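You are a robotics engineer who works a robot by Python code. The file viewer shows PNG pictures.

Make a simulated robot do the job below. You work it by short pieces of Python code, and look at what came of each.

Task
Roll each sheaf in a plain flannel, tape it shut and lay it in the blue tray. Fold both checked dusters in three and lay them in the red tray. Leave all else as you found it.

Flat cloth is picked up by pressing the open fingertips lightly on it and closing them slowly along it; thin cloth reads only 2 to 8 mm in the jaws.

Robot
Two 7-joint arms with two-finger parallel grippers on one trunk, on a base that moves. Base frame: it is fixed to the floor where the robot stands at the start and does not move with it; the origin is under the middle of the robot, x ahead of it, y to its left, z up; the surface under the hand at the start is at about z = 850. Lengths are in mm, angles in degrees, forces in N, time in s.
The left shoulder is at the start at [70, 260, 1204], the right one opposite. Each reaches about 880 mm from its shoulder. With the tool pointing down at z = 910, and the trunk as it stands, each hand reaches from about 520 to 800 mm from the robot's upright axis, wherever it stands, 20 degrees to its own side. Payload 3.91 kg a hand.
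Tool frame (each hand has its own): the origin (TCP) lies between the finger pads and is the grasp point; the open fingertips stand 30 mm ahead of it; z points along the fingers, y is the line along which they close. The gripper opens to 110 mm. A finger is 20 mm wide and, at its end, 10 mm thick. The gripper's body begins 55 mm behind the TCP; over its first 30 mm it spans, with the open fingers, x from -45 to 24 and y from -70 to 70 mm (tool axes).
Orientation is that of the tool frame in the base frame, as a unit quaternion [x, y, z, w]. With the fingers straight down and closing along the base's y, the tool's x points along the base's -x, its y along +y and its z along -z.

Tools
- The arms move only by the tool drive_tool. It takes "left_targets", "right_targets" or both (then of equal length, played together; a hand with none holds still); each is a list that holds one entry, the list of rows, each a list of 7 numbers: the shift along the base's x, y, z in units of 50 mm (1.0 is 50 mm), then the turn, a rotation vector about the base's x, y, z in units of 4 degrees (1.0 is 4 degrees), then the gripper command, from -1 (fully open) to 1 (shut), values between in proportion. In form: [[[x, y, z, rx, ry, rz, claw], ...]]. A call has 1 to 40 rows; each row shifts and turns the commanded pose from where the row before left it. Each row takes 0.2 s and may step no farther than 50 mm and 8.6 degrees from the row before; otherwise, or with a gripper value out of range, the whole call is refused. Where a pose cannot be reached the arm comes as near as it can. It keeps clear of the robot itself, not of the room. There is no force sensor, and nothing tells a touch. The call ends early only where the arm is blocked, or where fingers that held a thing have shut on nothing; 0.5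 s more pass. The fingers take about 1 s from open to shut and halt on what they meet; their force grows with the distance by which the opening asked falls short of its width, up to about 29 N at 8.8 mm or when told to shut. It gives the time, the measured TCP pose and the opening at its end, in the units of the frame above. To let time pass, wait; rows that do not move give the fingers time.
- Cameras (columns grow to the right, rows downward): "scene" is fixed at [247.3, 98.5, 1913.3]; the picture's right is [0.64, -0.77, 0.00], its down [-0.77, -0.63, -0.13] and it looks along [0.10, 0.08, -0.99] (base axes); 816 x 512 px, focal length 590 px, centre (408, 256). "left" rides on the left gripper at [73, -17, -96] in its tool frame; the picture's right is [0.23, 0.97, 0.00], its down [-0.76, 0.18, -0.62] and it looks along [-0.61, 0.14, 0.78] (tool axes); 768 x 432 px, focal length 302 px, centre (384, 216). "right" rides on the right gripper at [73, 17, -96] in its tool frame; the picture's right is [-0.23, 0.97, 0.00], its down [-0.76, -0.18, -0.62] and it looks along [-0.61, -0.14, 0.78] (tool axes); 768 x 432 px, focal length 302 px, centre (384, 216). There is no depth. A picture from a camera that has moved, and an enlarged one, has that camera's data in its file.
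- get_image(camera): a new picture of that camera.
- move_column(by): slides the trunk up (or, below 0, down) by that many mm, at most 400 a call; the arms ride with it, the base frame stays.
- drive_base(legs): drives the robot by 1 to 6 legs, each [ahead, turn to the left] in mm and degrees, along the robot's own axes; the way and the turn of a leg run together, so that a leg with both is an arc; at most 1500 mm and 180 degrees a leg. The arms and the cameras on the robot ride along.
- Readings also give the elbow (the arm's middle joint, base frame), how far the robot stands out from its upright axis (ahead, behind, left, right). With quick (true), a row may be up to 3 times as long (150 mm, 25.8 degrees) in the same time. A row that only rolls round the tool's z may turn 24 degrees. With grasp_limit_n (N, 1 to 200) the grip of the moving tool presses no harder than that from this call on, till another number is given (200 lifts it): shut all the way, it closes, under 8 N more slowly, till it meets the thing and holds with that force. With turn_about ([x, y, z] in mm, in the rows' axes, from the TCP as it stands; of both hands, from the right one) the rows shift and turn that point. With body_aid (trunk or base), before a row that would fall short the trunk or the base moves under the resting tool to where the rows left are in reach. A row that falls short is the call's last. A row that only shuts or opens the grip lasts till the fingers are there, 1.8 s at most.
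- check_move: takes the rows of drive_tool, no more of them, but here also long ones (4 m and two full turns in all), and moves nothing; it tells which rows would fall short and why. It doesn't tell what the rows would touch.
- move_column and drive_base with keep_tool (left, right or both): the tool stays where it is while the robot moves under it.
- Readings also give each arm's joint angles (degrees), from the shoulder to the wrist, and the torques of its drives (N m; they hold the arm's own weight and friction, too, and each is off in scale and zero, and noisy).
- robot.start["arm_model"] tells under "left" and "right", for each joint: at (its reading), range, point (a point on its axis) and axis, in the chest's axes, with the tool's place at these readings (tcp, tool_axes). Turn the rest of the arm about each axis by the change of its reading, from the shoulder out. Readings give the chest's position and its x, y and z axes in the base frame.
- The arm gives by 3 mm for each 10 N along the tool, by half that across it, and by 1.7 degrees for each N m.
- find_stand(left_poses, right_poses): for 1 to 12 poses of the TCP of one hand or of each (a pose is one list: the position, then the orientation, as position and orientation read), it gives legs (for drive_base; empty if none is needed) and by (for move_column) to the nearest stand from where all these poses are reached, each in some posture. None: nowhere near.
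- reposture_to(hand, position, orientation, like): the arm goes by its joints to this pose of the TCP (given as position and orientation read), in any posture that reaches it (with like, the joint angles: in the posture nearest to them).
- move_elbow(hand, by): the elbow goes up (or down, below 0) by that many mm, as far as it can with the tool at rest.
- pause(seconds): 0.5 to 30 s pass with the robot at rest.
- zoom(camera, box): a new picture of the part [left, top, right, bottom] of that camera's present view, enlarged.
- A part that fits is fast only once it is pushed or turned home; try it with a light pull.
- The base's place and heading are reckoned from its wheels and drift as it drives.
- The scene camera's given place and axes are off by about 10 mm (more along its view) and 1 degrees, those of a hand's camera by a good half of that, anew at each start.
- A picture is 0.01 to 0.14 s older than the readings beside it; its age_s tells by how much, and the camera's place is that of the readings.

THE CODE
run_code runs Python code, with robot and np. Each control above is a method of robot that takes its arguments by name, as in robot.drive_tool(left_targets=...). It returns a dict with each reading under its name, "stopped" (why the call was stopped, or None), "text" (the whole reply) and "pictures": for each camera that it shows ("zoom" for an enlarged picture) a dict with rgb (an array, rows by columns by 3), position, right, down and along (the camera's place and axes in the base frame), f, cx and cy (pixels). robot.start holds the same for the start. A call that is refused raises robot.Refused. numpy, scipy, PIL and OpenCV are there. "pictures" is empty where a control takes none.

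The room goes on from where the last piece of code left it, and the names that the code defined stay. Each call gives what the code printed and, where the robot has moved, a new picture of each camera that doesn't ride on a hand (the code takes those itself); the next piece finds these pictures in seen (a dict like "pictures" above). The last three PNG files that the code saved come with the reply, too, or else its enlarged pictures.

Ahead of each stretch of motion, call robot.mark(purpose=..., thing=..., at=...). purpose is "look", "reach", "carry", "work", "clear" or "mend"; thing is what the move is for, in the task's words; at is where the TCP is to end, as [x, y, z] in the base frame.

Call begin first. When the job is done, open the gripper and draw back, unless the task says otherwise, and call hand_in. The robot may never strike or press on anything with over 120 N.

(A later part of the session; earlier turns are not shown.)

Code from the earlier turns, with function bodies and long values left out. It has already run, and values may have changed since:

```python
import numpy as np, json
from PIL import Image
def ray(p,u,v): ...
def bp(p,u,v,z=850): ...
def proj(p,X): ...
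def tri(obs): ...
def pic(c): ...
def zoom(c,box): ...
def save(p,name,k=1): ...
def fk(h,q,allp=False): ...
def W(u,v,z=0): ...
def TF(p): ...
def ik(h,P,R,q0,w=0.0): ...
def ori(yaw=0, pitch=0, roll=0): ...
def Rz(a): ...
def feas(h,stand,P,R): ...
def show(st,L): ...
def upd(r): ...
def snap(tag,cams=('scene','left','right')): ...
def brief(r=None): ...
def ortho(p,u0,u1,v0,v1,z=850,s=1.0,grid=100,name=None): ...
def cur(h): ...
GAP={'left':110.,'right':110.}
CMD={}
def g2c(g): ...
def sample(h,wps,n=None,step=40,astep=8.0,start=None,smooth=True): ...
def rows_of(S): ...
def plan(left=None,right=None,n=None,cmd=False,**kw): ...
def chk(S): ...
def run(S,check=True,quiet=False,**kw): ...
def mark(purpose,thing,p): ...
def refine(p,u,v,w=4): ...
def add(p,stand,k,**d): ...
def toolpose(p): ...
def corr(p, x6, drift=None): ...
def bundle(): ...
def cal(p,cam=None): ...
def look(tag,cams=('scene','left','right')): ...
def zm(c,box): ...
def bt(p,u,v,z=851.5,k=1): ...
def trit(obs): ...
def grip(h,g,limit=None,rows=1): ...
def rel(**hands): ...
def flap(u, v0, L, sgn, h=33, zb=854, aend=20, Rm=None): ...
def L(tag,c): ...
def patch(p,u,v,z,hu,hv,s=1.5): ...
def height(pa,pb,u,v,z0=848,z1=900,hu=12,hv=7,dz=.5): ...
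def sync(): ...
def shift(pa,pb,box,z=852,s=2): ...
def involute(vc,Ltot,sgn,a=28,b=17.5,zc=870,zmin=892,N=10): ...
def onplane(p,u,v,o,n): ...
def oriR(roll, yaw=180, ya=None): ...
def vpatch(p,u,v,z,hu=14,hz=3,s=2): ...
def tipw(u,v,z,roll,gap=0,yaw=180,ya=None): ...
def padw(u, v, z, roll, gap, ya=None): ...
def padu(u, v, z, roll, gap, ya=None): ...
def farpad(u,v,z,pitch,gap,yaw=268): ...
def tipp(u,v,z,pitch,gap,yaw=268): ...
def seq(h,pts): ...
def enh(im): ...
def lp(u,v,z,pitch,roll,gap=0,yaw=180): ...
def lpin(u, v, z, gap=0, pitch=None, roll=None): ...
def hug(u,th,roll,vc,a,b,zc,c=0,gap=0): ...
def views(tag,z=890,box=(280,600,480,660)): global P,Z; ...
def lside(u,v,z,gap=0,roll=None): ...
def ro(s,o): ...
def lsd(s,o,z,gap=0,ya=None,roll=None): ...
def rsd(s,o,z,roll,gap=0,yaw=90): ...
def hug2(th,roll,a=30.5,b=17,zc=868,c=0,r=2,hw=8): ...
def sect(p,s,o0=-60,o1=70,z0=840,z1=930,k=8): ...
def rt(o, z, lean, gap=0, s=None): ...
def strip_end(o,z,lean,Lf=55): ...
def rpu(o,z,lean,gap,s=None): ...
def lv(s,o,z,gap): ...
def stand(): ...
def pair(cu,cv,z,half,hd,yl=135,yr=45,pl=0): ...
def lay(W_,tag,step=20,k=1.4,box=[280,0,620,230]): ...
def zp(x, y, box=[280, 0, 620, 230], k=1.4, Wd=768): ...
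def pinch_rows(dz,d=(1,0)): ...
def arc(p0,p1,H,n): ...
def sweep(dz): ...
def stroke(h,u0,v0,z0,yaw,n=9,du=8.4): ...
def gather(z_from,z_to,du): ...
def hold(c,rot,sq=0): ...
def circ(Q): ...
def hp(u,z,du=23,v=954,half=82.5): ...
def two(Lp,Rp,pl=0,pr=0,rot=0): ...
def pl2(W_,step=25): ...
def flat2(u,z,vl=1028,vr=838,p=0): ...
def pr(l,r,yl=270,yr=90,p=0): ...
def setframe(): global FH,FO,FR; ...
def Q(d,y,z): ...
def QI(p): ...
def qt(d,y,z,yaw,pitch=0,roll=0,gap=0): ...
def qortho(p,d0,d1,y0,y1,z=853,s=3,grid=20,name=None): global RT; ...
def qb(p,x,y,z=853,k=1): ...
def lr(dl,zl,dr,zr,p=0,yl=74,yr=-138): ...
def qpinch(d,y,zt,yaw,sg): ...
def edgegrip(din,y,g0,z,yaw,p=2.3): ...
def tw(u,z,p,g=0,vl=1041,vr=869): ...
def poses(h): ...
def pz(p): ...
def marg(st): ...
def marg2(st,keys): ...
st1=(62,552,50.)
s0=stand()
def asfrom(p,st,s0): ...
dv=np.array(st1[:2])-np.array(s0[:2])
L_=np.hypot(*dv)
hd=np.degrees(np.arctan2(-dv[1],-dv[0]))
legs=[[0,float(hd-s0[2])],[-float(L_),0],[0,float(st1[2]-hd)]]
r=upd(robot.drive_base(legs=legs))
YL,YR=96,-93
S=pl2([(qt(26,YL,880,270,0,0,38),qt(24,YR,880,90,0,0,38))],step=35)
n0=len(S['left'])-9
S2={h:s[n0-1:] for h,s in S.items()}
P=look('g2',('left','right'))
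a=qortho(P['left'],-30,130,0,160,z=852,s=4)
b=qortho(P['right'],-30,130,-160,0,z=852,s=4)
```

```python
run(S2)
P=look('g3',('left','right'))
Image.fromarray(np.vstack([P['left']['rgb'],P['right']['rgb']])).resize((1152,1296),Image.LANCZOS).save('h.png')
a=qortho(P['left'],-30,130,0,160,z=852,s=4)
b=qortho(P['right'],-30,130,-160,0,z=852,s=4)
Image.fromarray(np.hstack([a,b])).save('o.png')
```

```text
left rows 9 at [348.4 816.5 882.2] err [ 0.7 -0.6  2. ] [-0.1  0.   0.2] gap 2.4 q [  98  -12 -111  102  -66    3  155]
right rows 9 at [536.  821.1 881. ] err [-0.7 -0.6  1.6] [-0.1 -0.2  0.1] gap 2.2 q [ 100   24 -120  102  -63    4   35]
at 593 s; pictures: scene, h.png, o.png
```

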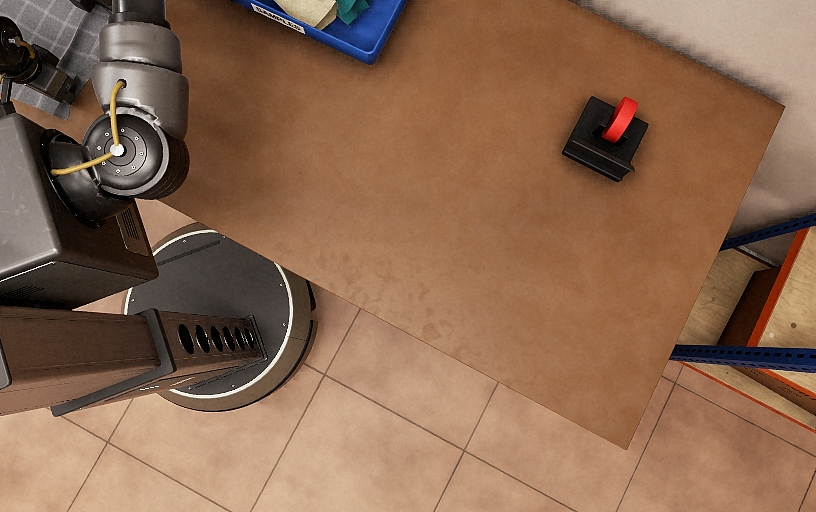

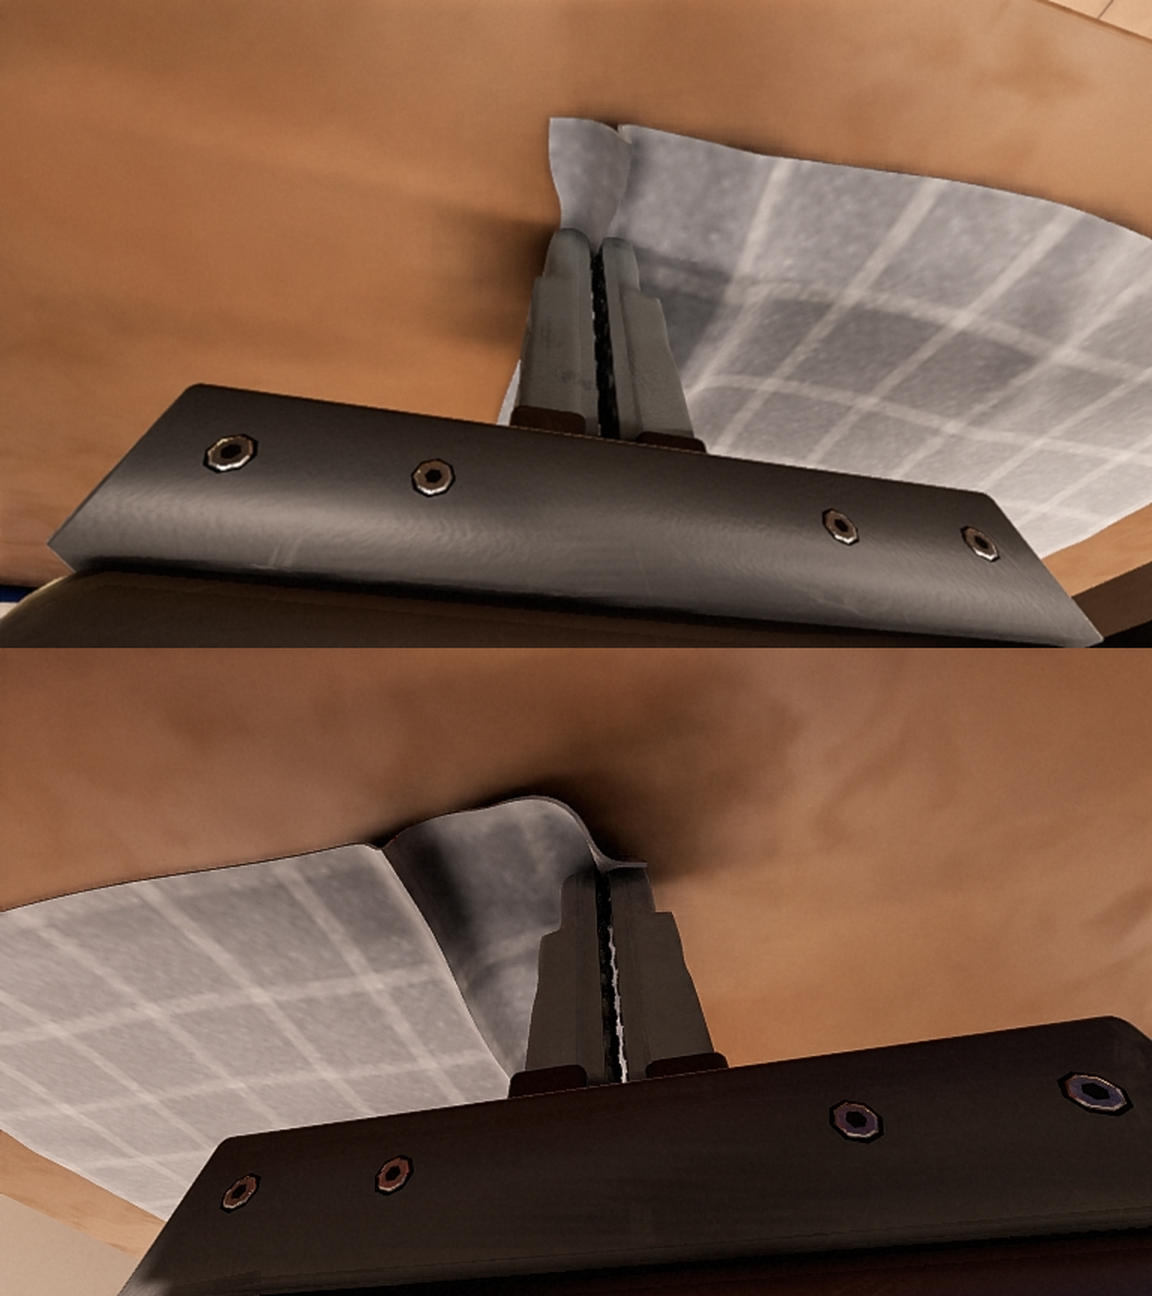

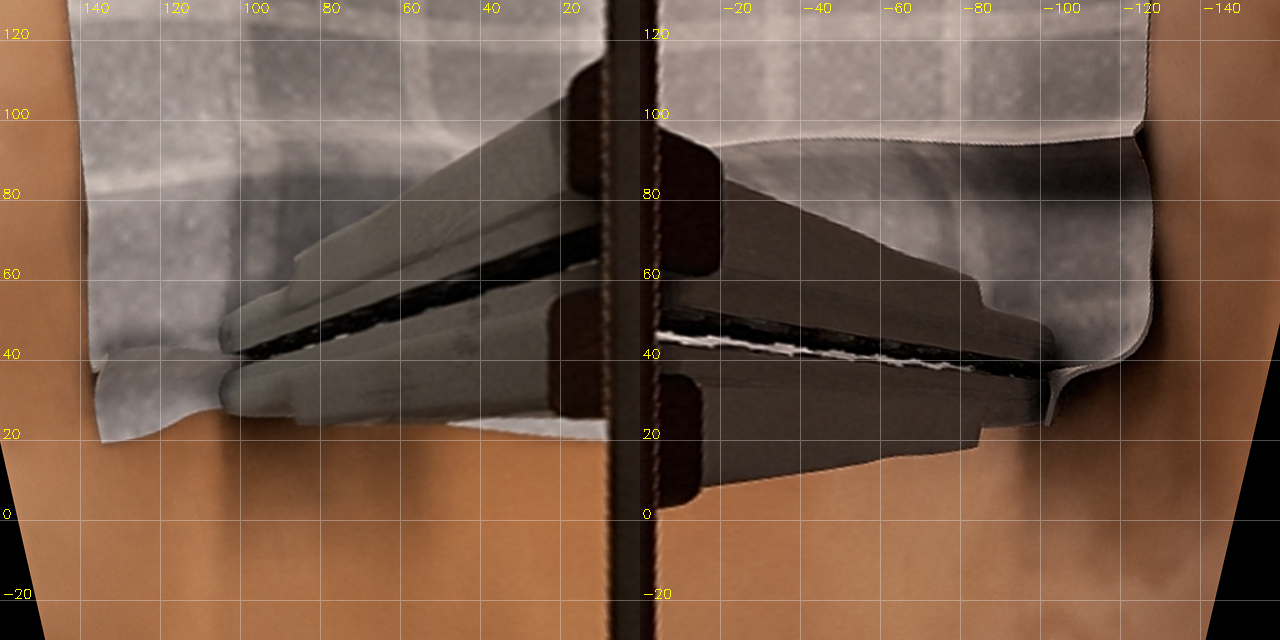

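```python
mark('work','grey duster',Q(195,YL,888))
def gw(dl,zl,dr,zr,p=0,g=0): return (qt(dl,YL,zl,270,p,0,g),qt(dr,YR,zr,90,p,0,g))
S=pl2([gw(42,872,39,872),gw(55,900,52,903),gw(78,922,75,928)],step=16)
run(S)
P=look('g4',('left','right'))
Image.fromarray(np.vstack([P['left']['rgb'],P['right']['rgb']])).resize((1152,1296),Image.LANCZOS).save('h.png')
a=qortho(P['left'],20,400,-160,160,z=852,s=2)
b=qortho(P['right'],20,400,-160,160,z=852,s=2)
Image.fromarray(np.hstack([a,b])).save('o.png')
```

```text
left rows 6 at [346.3 855.8 952. ] err [-0.1  0.2  0. ] [-0.1  0.   0.1] gap 2.2 q [ 106   -6 -107  105  -69   11  152]
right rows 6 at [535.1 859.  958.6] err [-0.2 -0.2  0.6] [-0.1 -0.2  0.2] gap 2.2 q [ 108   20 -116   98  -68   14   34]
at 595 s; pictures: scene, h.png, o.png
```

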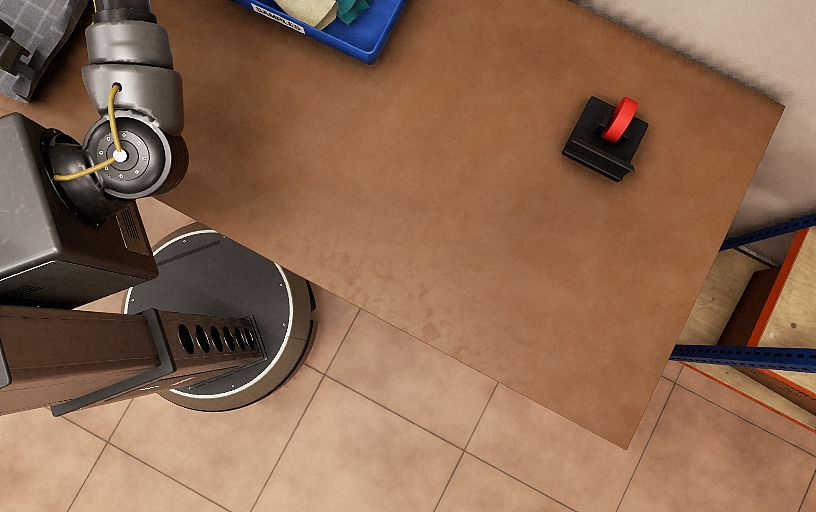

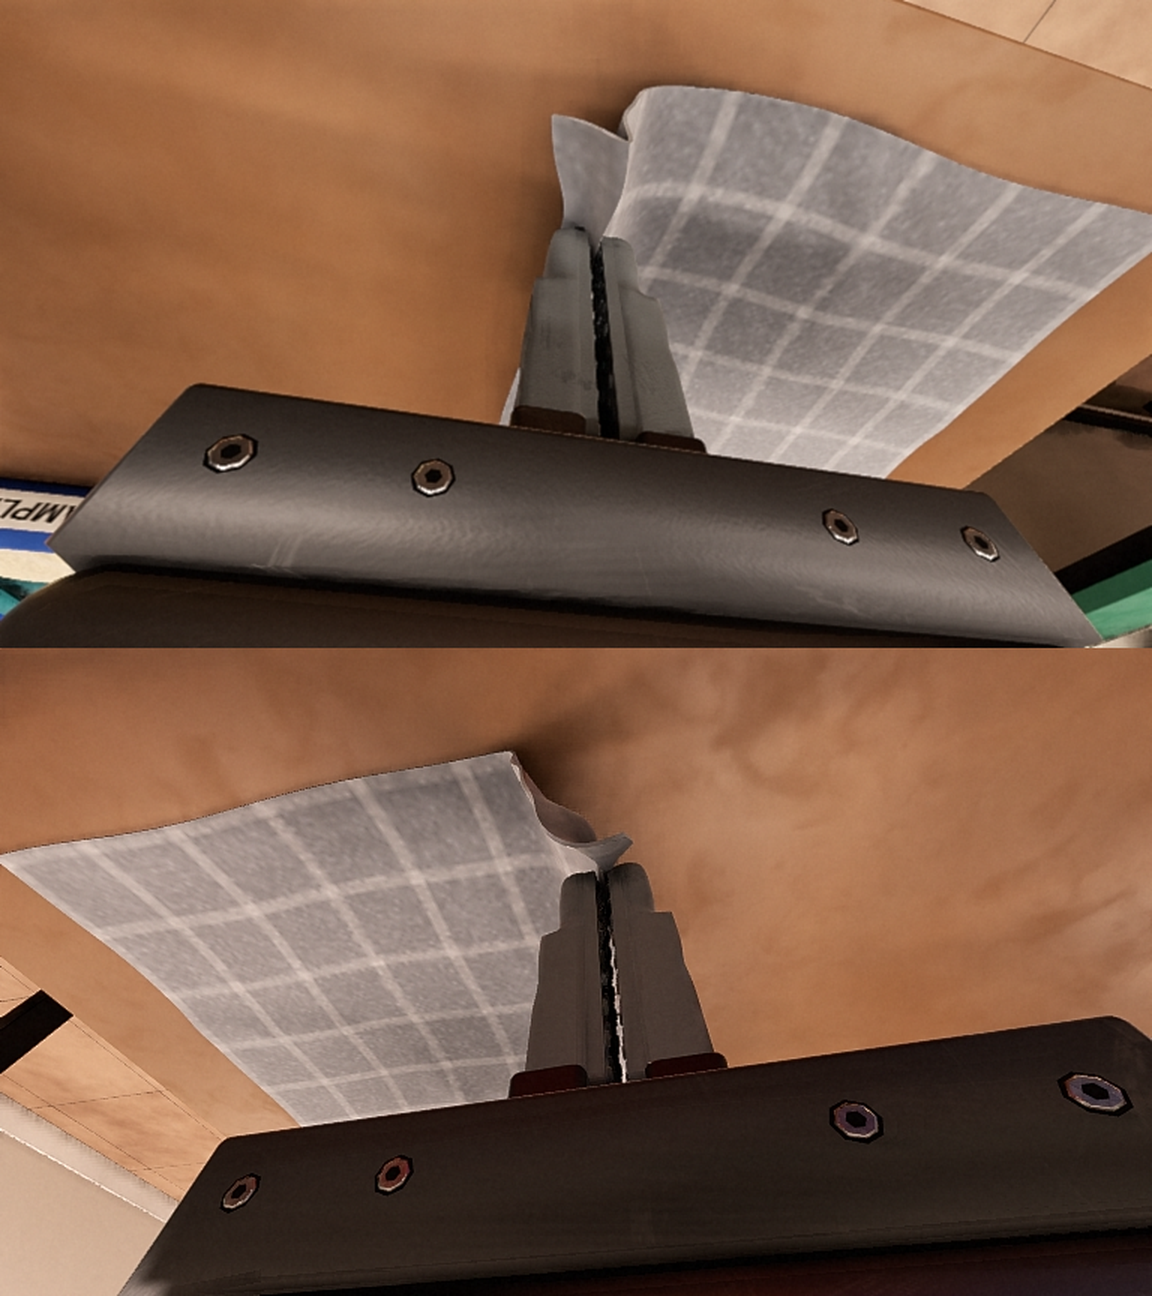

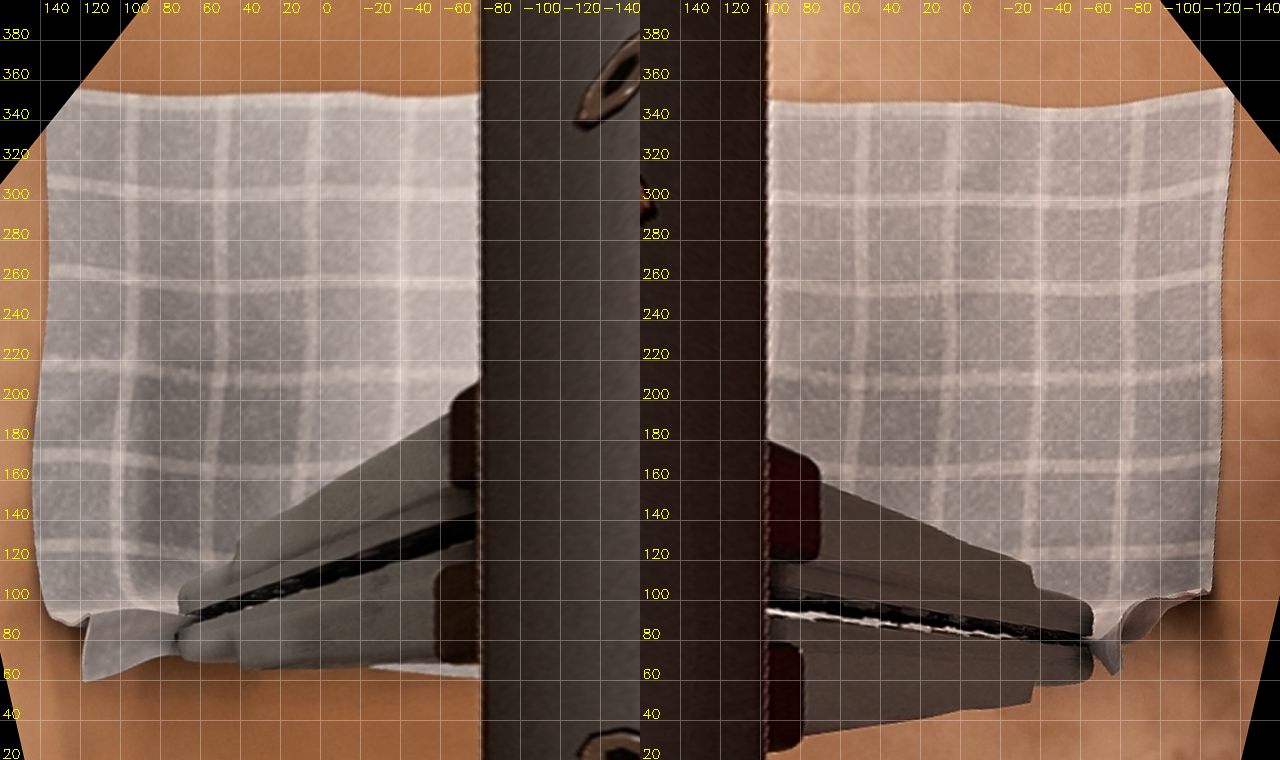

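```python
S=pl2([gw(110,929,110,934),gw(145,912,147,916),gw(170,884,173,886),gw(180,862,184,862)],step=16)
run(S)
P=look('g5',('left','right'))
Image.fromarray(np.vstack([P['left']['rgb'],P['right']['rgb']])).resize((1152,1296),Image.LANCZOS).save('h.png')
a=qortho(P['left'],80,380,-60,160,z=853,s=3)
b=qortho(P['right'],80,380,-160,60,z=853,s=3)
Image.fromarray(np.hstack([a,b])).save('o.png')
```

```text
left rows 9 at [343.1 957.4 892.1] err [ 0.3 -0.1  0.1] [0.  0.  0.1] gap 2.4 q [ 100    3 -116   96  -64    8  135]
right rows 9 at [531.3 967.6 892. ] err [-0.2 -0.5  0. ] [0.  0.  0.1] gap 2.2 q [  98    2 -121   64  -65   20   22]
at 597 s; pictures: scene, h.png, o.png
```

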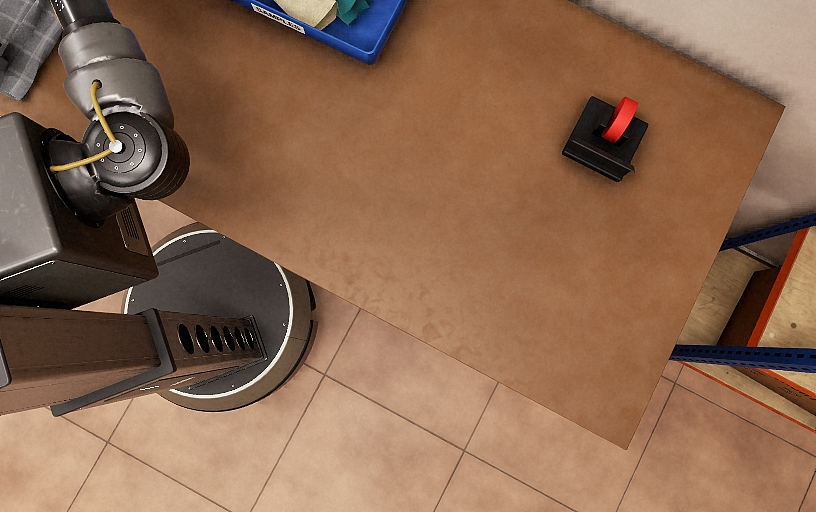

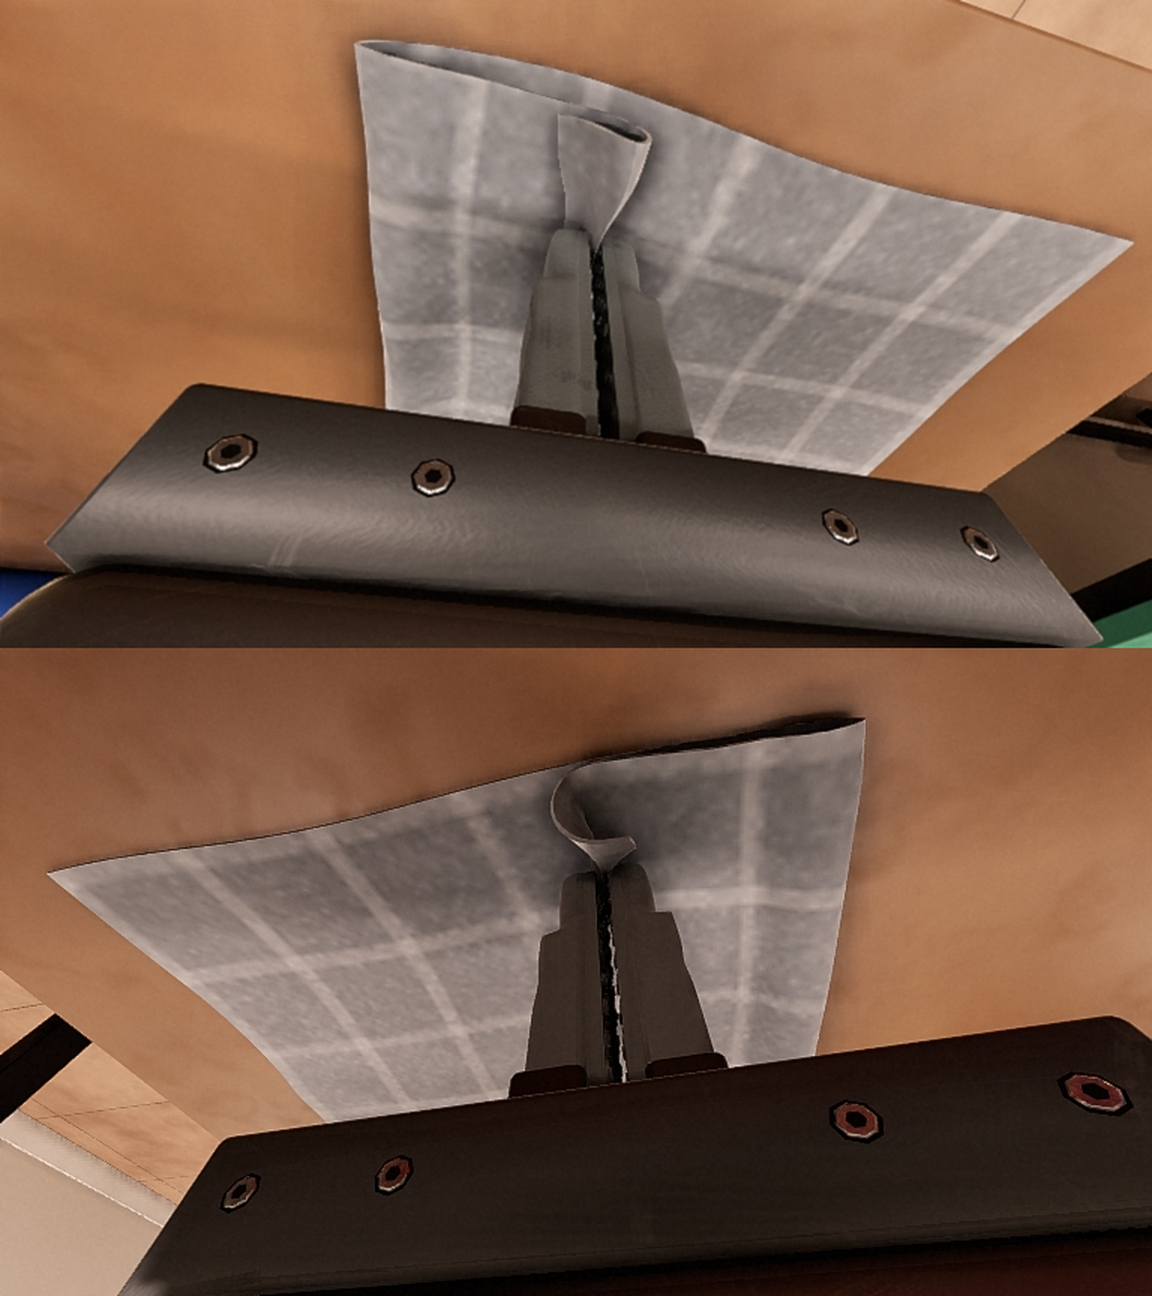

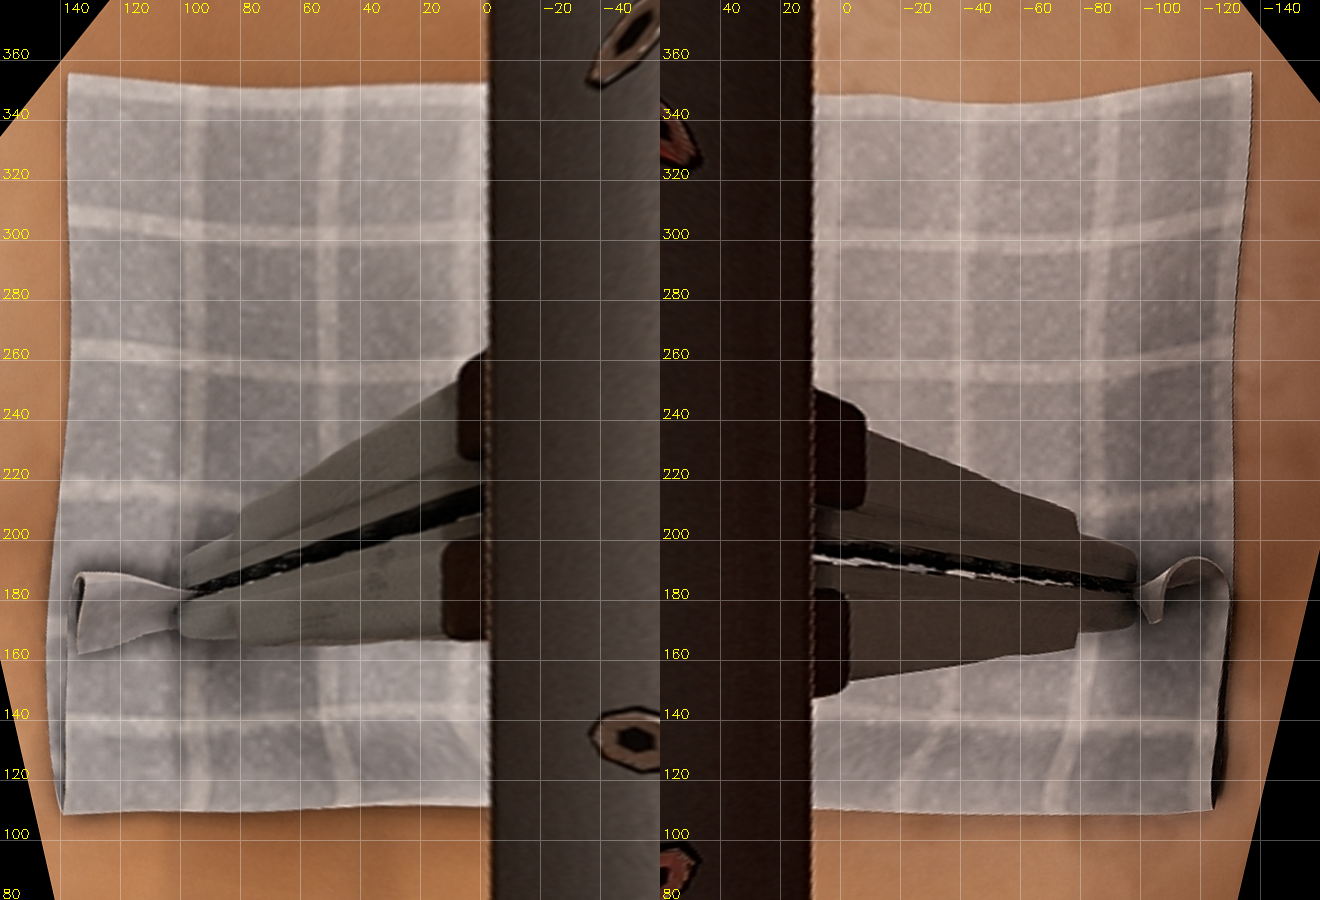

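```python
Lp=[qt(181,YL,858,270,0,0,0),qt(182,YL,858,270,0,0,10),qt(183,YL,859,270,0,0,22),qt(183,YL,862,270,0,0,30),qt(181,YL,870,270,0,0,30),qt(178,YL,880,270,0,0,30),qt(172,YL,888,270,0,0,28),qt(164,YL,892,270,0,0,24)]
Rp=[qt(186,YR,858,90,0,0,0),qt(189,YR,857,90,0,0,9),qt(195,YR,857,90,0,0,16),qt(204,YR,857,90,0,0,20),qt(214,YR,858,90,0,0,20),qt(223,YR,861,90,0,0,22),qt(226,YR,874,90,0,0,24),qt(222,YR,892,90,0,0,24)]
S={'left':seq('left',Lp),'right':seq('right',Rp)}
run(S)
P=look('g6',('left','right'))
Image.fromarray(np.vstack([P['left']['rgb'],P['right']['rgb']])).resize((1152,1296),Image.LANCZOS).save('h.png')
a=qortho(P['left'],80,380,-60,160,z=853,s=3)
b=qortho(P['right'],80,380,-160,60,z=853,s=3)
Image.fromarray(np.hstack([a,b])).save('o.png')
```

```text
left rows 8 at [343.8 942.  922.1] err [0.5 0.4 0.1] [-0.1  0.   0.1] gap 24.2 q [ 103    2 -112   98  -67    9  138]
right rows 8 at [ 530.3 1006.4  921.5] err [ 0.1  0.3 -0.5] [-0.1  0.2  0.1] gap 24.0 q [  99   -6 -125   48  -67   30   15]
at 600 s; pictures: scene, h.png, o.png
```

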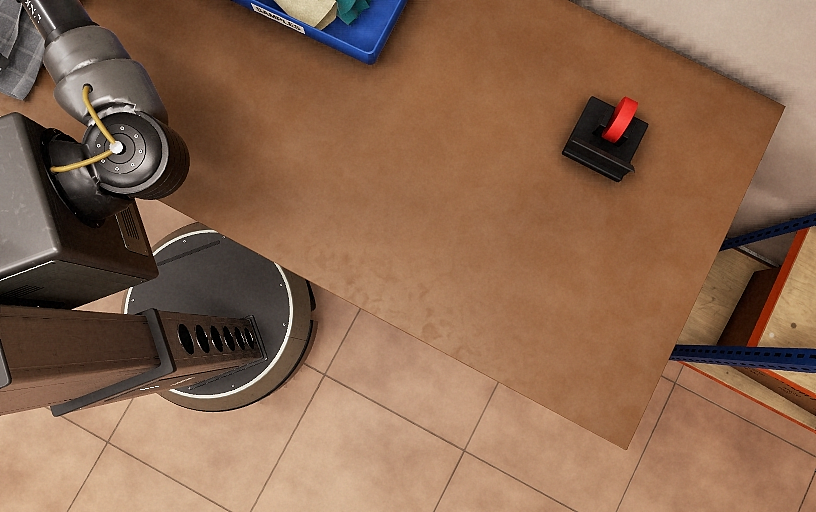

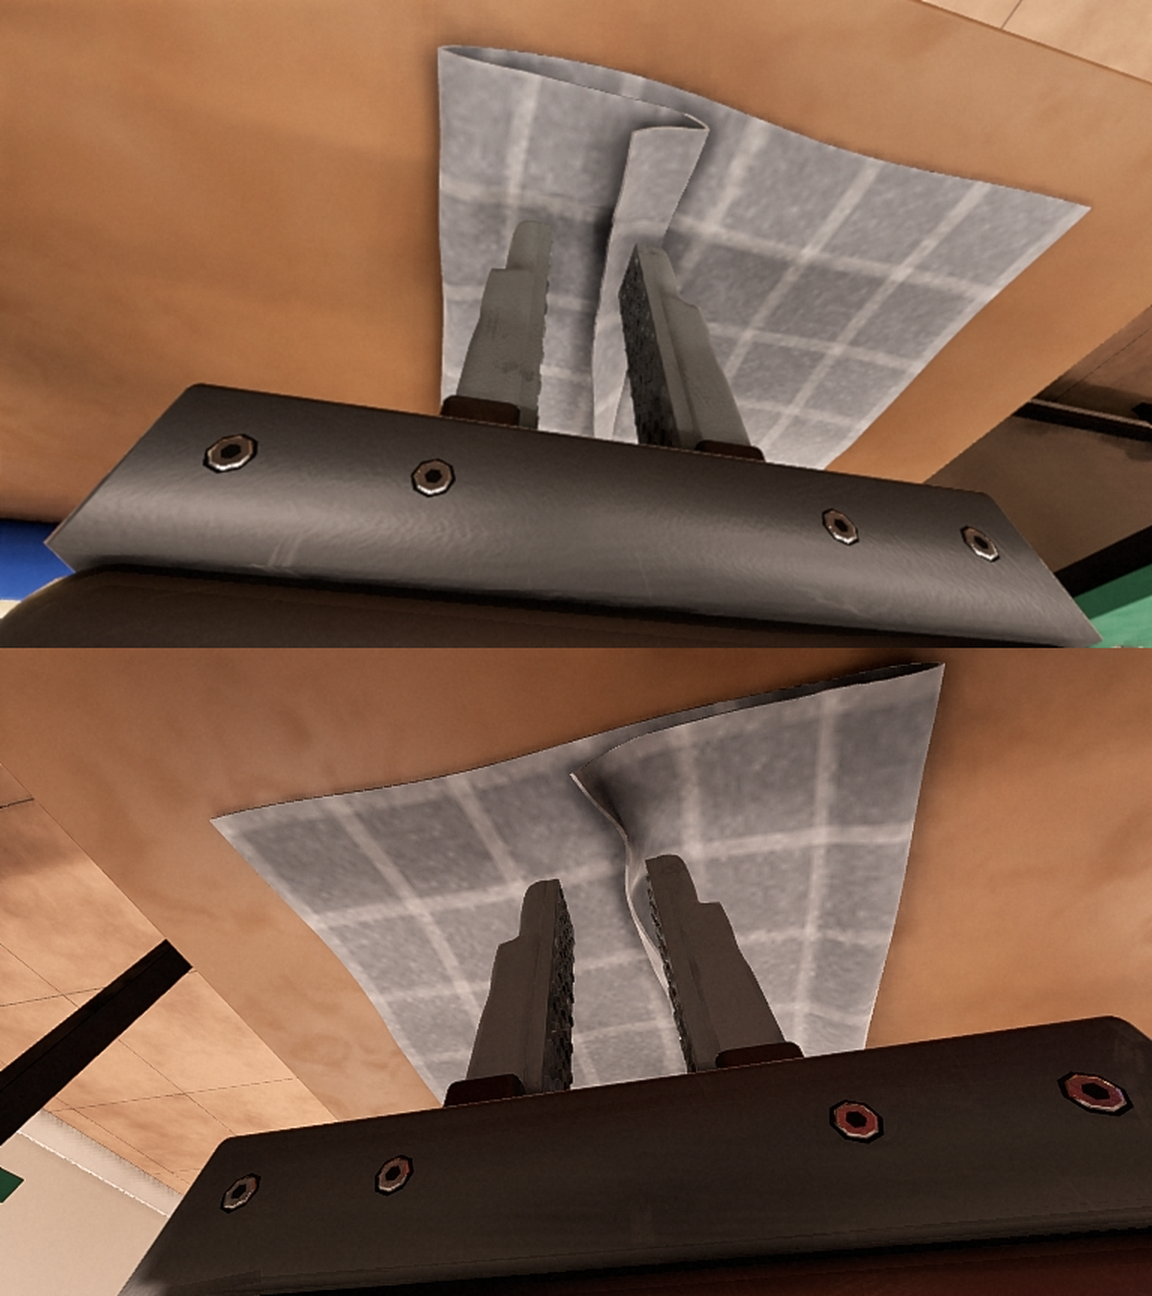

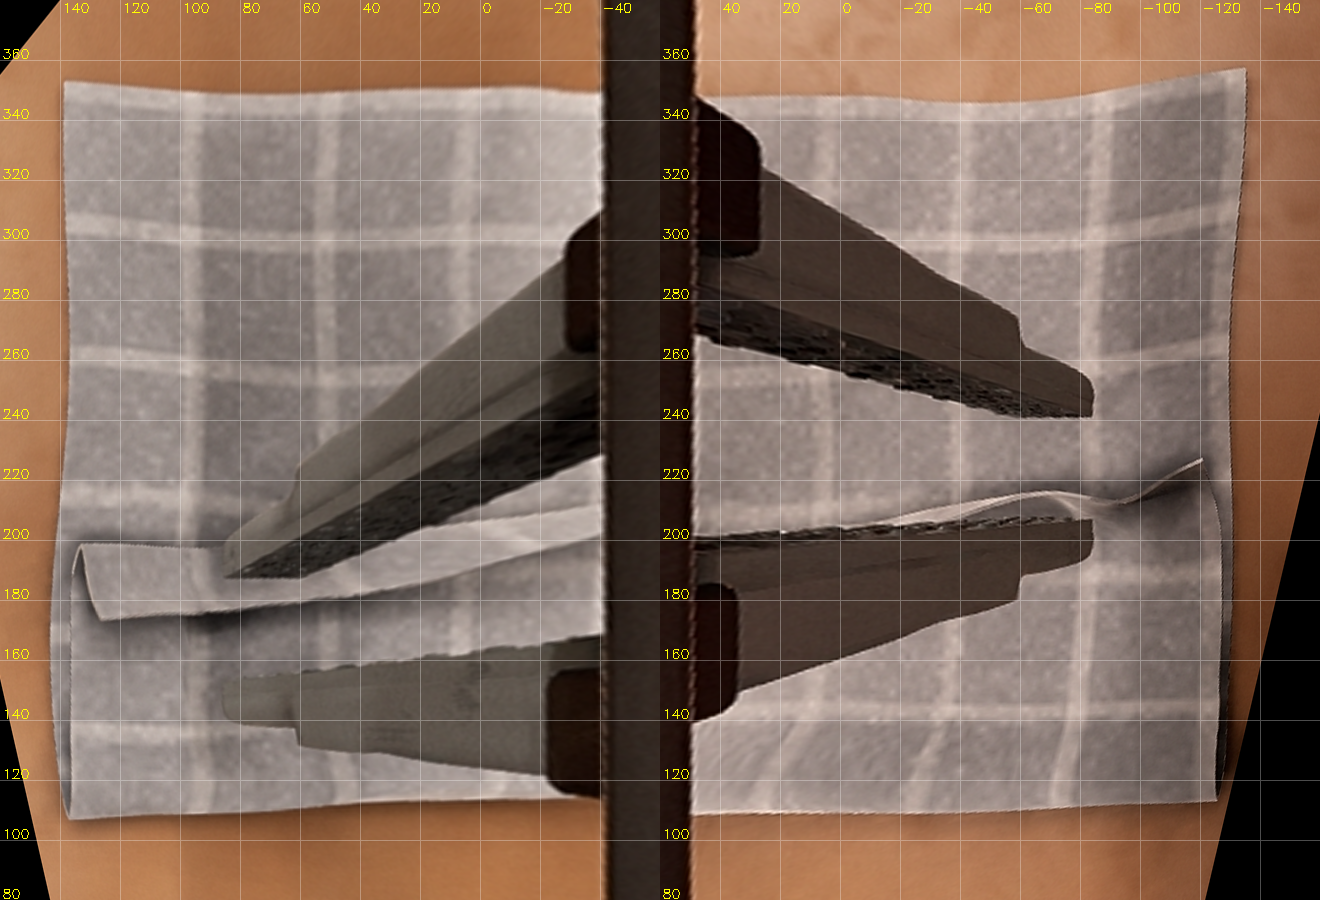

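```python
dl=155;zl=851.2;yl=100
Lp=[qt(158,yl-2,882,270,0,0,10),qt(dl,yl,868,270,0,0,3),qt(dl,yl,856,270,0,0,3),qt(dl,yl,zl,270,0,0,3)]
Lp+=[qt(dl+(g-3)/2,yl,zl,270,0,0,g) for g in (9,15,21,27,33,39,45,51,57,63,69)]
S={'left':seq('left',Lp)}
run(S)
P=look('g7',('left','right'))
Image.fromarray(np.vstack([P['left']['rgb'],P['right']['rgb']])).resize((1152,1296),Image.LANCZOS).save('h.png')
a=qortho(P['left'],80,380,-60,160,z=853,s=3)
b=qortho(P['right'],80,380,-160,60,z=853,s=3)
Image.fromarray(np.hstack([a,b])).save('o.png')
```

```text
left rows 15 at [338.9 964.1 882.6] err [ 0.4 -1.3  1.4] [ 0.3 -0.1 -0.2] gap 68.9 q [  99    3 -116   96  -64    6  134]
at 603 s; pictures: scene, h.png, o.png
```

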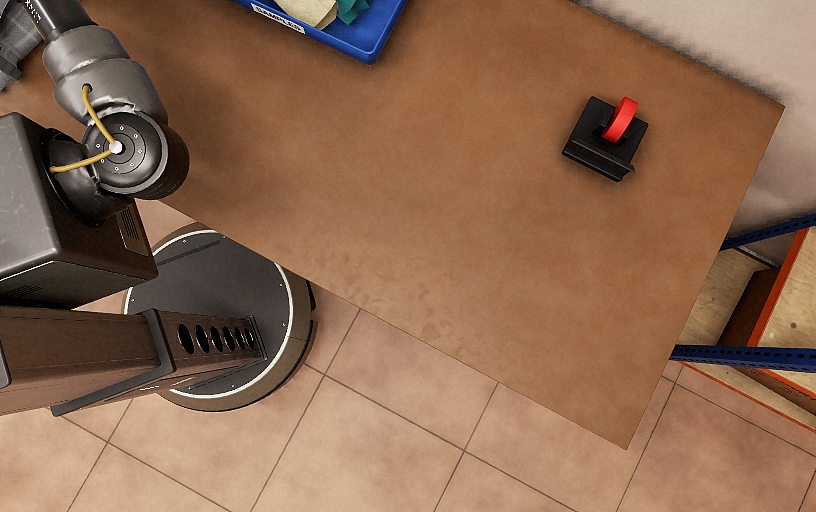

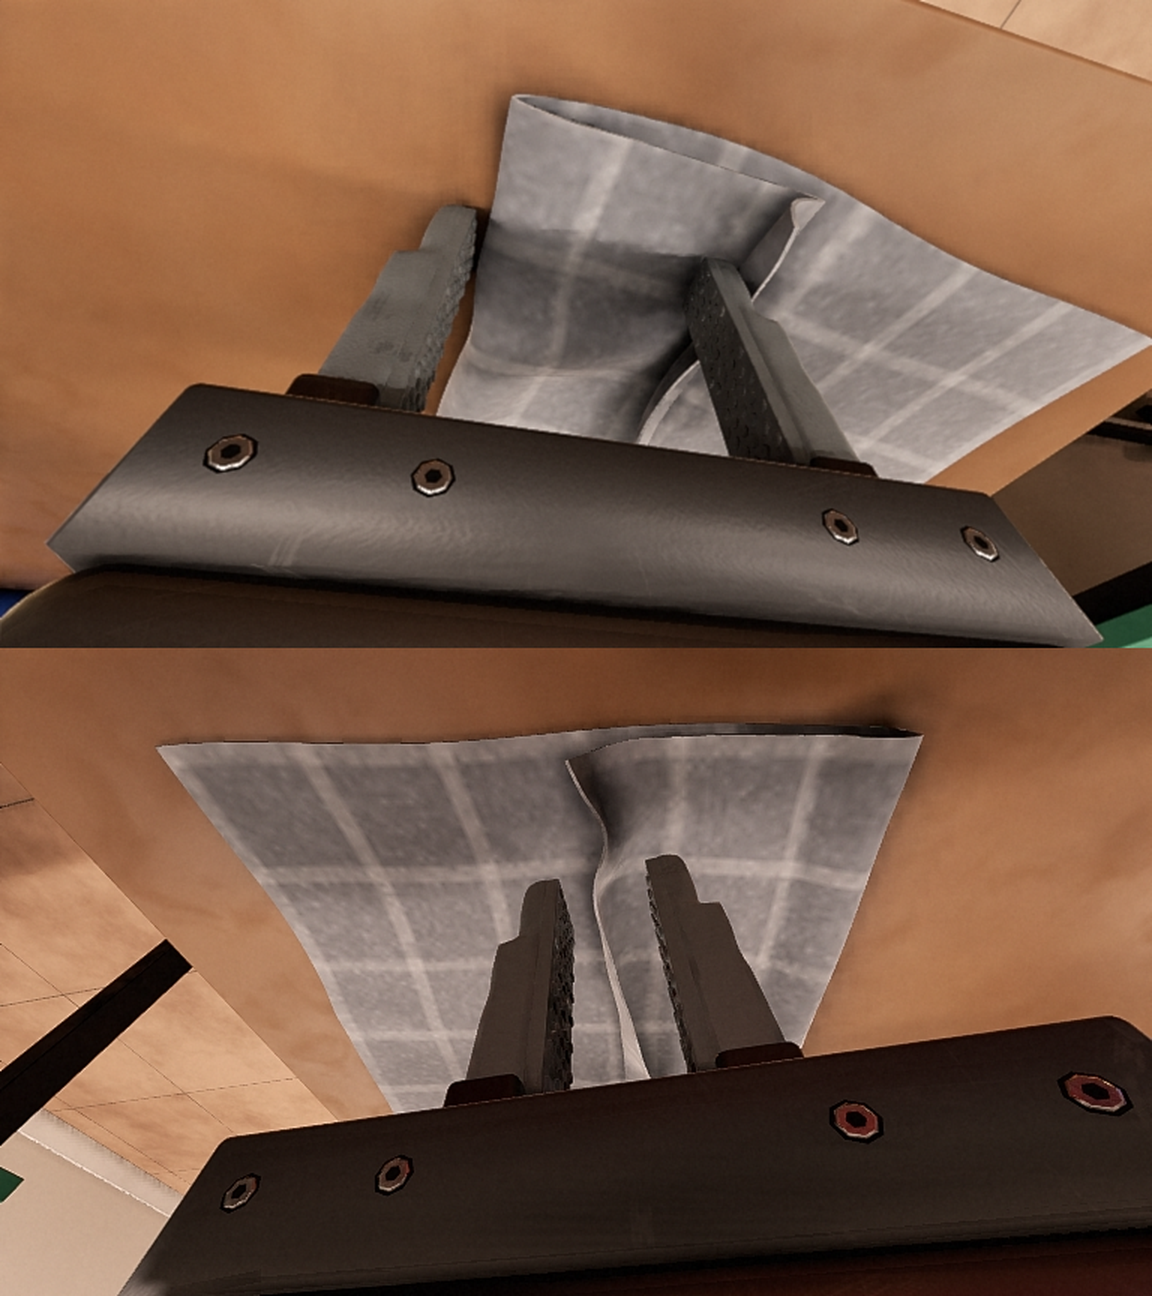

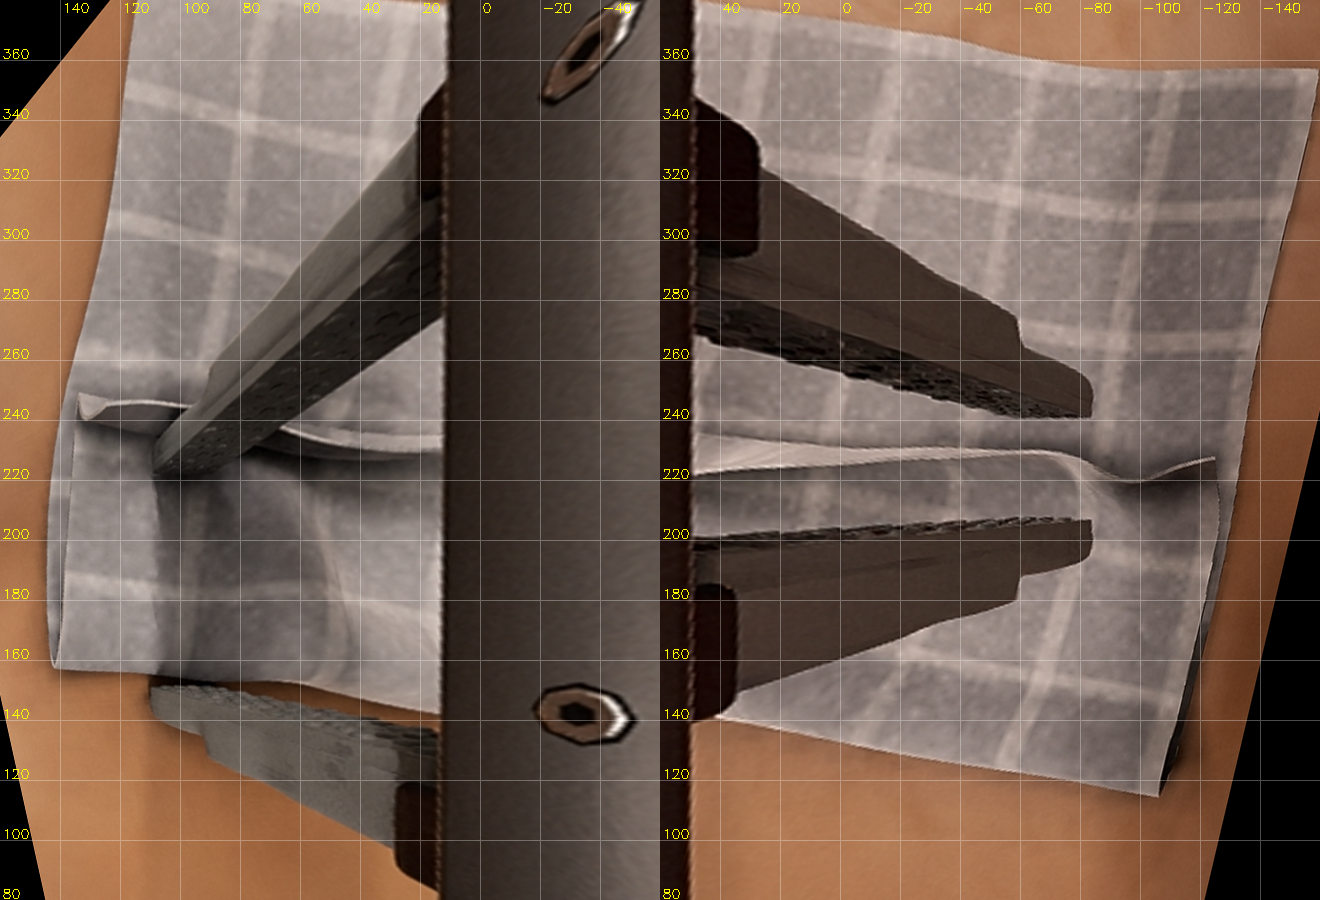

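```python
mark('mend','grey duster',Q(270,90,888))
# left: far finger outer face now at 232; keep it there while the hand lifts and narrows
def lf(of,y,z,g,p=0): return qt(of-10-g/2,y,z,270,p,0,g)
Lp=[lf(232,100,856,66,-1.5),lf(232,100,859,54,-3),lf(232,100,859,40,-3),lf(232,100,858,26,-3),lf(234,100,857,20,-3),
    lf(244,98,856.5,20,-3),lf(255,96,856.3,20,-3),lf(266,94,856.3,20,-3),lf(277,92,856.3,20,-3),lf(288,90,856.5,20,-3),lf(296,89,859,20,-2)]
def rf(of,y,z,g,p=0): return qt(of-10-g/2,y,z,90,p,0,g)
Rp=[rf(228,-85,892,18),rf(212,-74,886,10),rf(207,-68,872,6),rf(207,-68,860,6),rf(212,-69,855.8,6),
    rf(223,-71,855.4,6),rf(234,-73,855.4,6),rf(245,-75,855.4,6),rf(255,-77,855.6,6,2),rf(264,-78,856,6,4),rf(271,-79,859,6,6)]
S={'left':seq('left',Lp),'right':seq('right',Rp)}
print(chk(S))
```

```text
every row is in reach
at 603 s; pictures: scene
```

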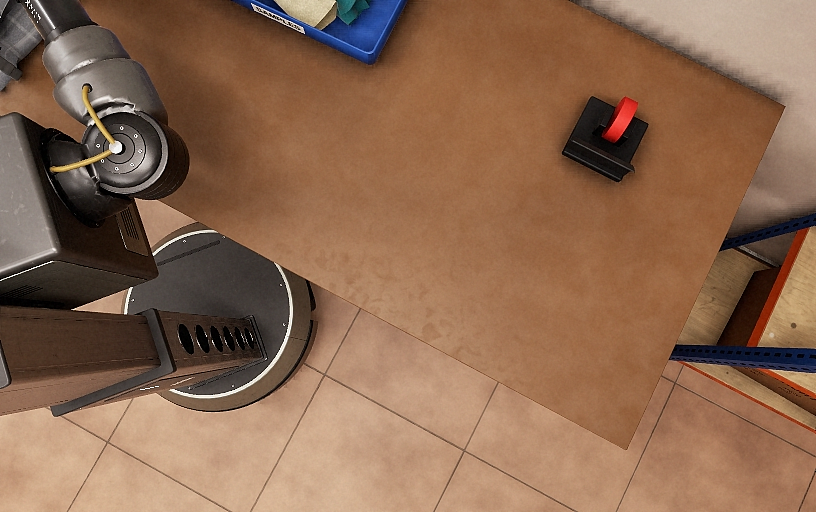

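```python
Lp[:4]=[lf(232,100,859,69,-1.5),lf(231,100,861.5,56,-3),lf(231,100,861,40,-3),lf(231,100,859,26,-3)]
S={'left':seq('left',Lp),'right':seq('right',Rp)}
run(S)
P=look('g8',('left','right'))
Image.fromarray(np.vstack([P['left']['rgb'],P['right']['rgb']])).resize((1152,1296),Image.LANCZOS).save('h.png')
a=qortho(P['left'],100,420,-60,160,z=853,s=3)
b=qortho(P['right'],100,420,-170,50,z=853,s=3)
Image.fromarray(np.hstack([a,b])).save('o.png')
```

```text
left rows 11 at [ 347.  1054.2  889.2] err [ 0.7 -0.6  0.2] [ 0.2 -0.  -0.2] gap 20.2 q [ 100    8 -120   82  -62   15  117]
right rows 11 at [ 514.8 1038.8  889.3] err [-0.2  0.3  0.5] [-0.1  0.1  0.1] gap 6.5 q [  95   -8 -125   45  -60   26   18]
at 606 s; pictures: scene, h.png, o.png
```

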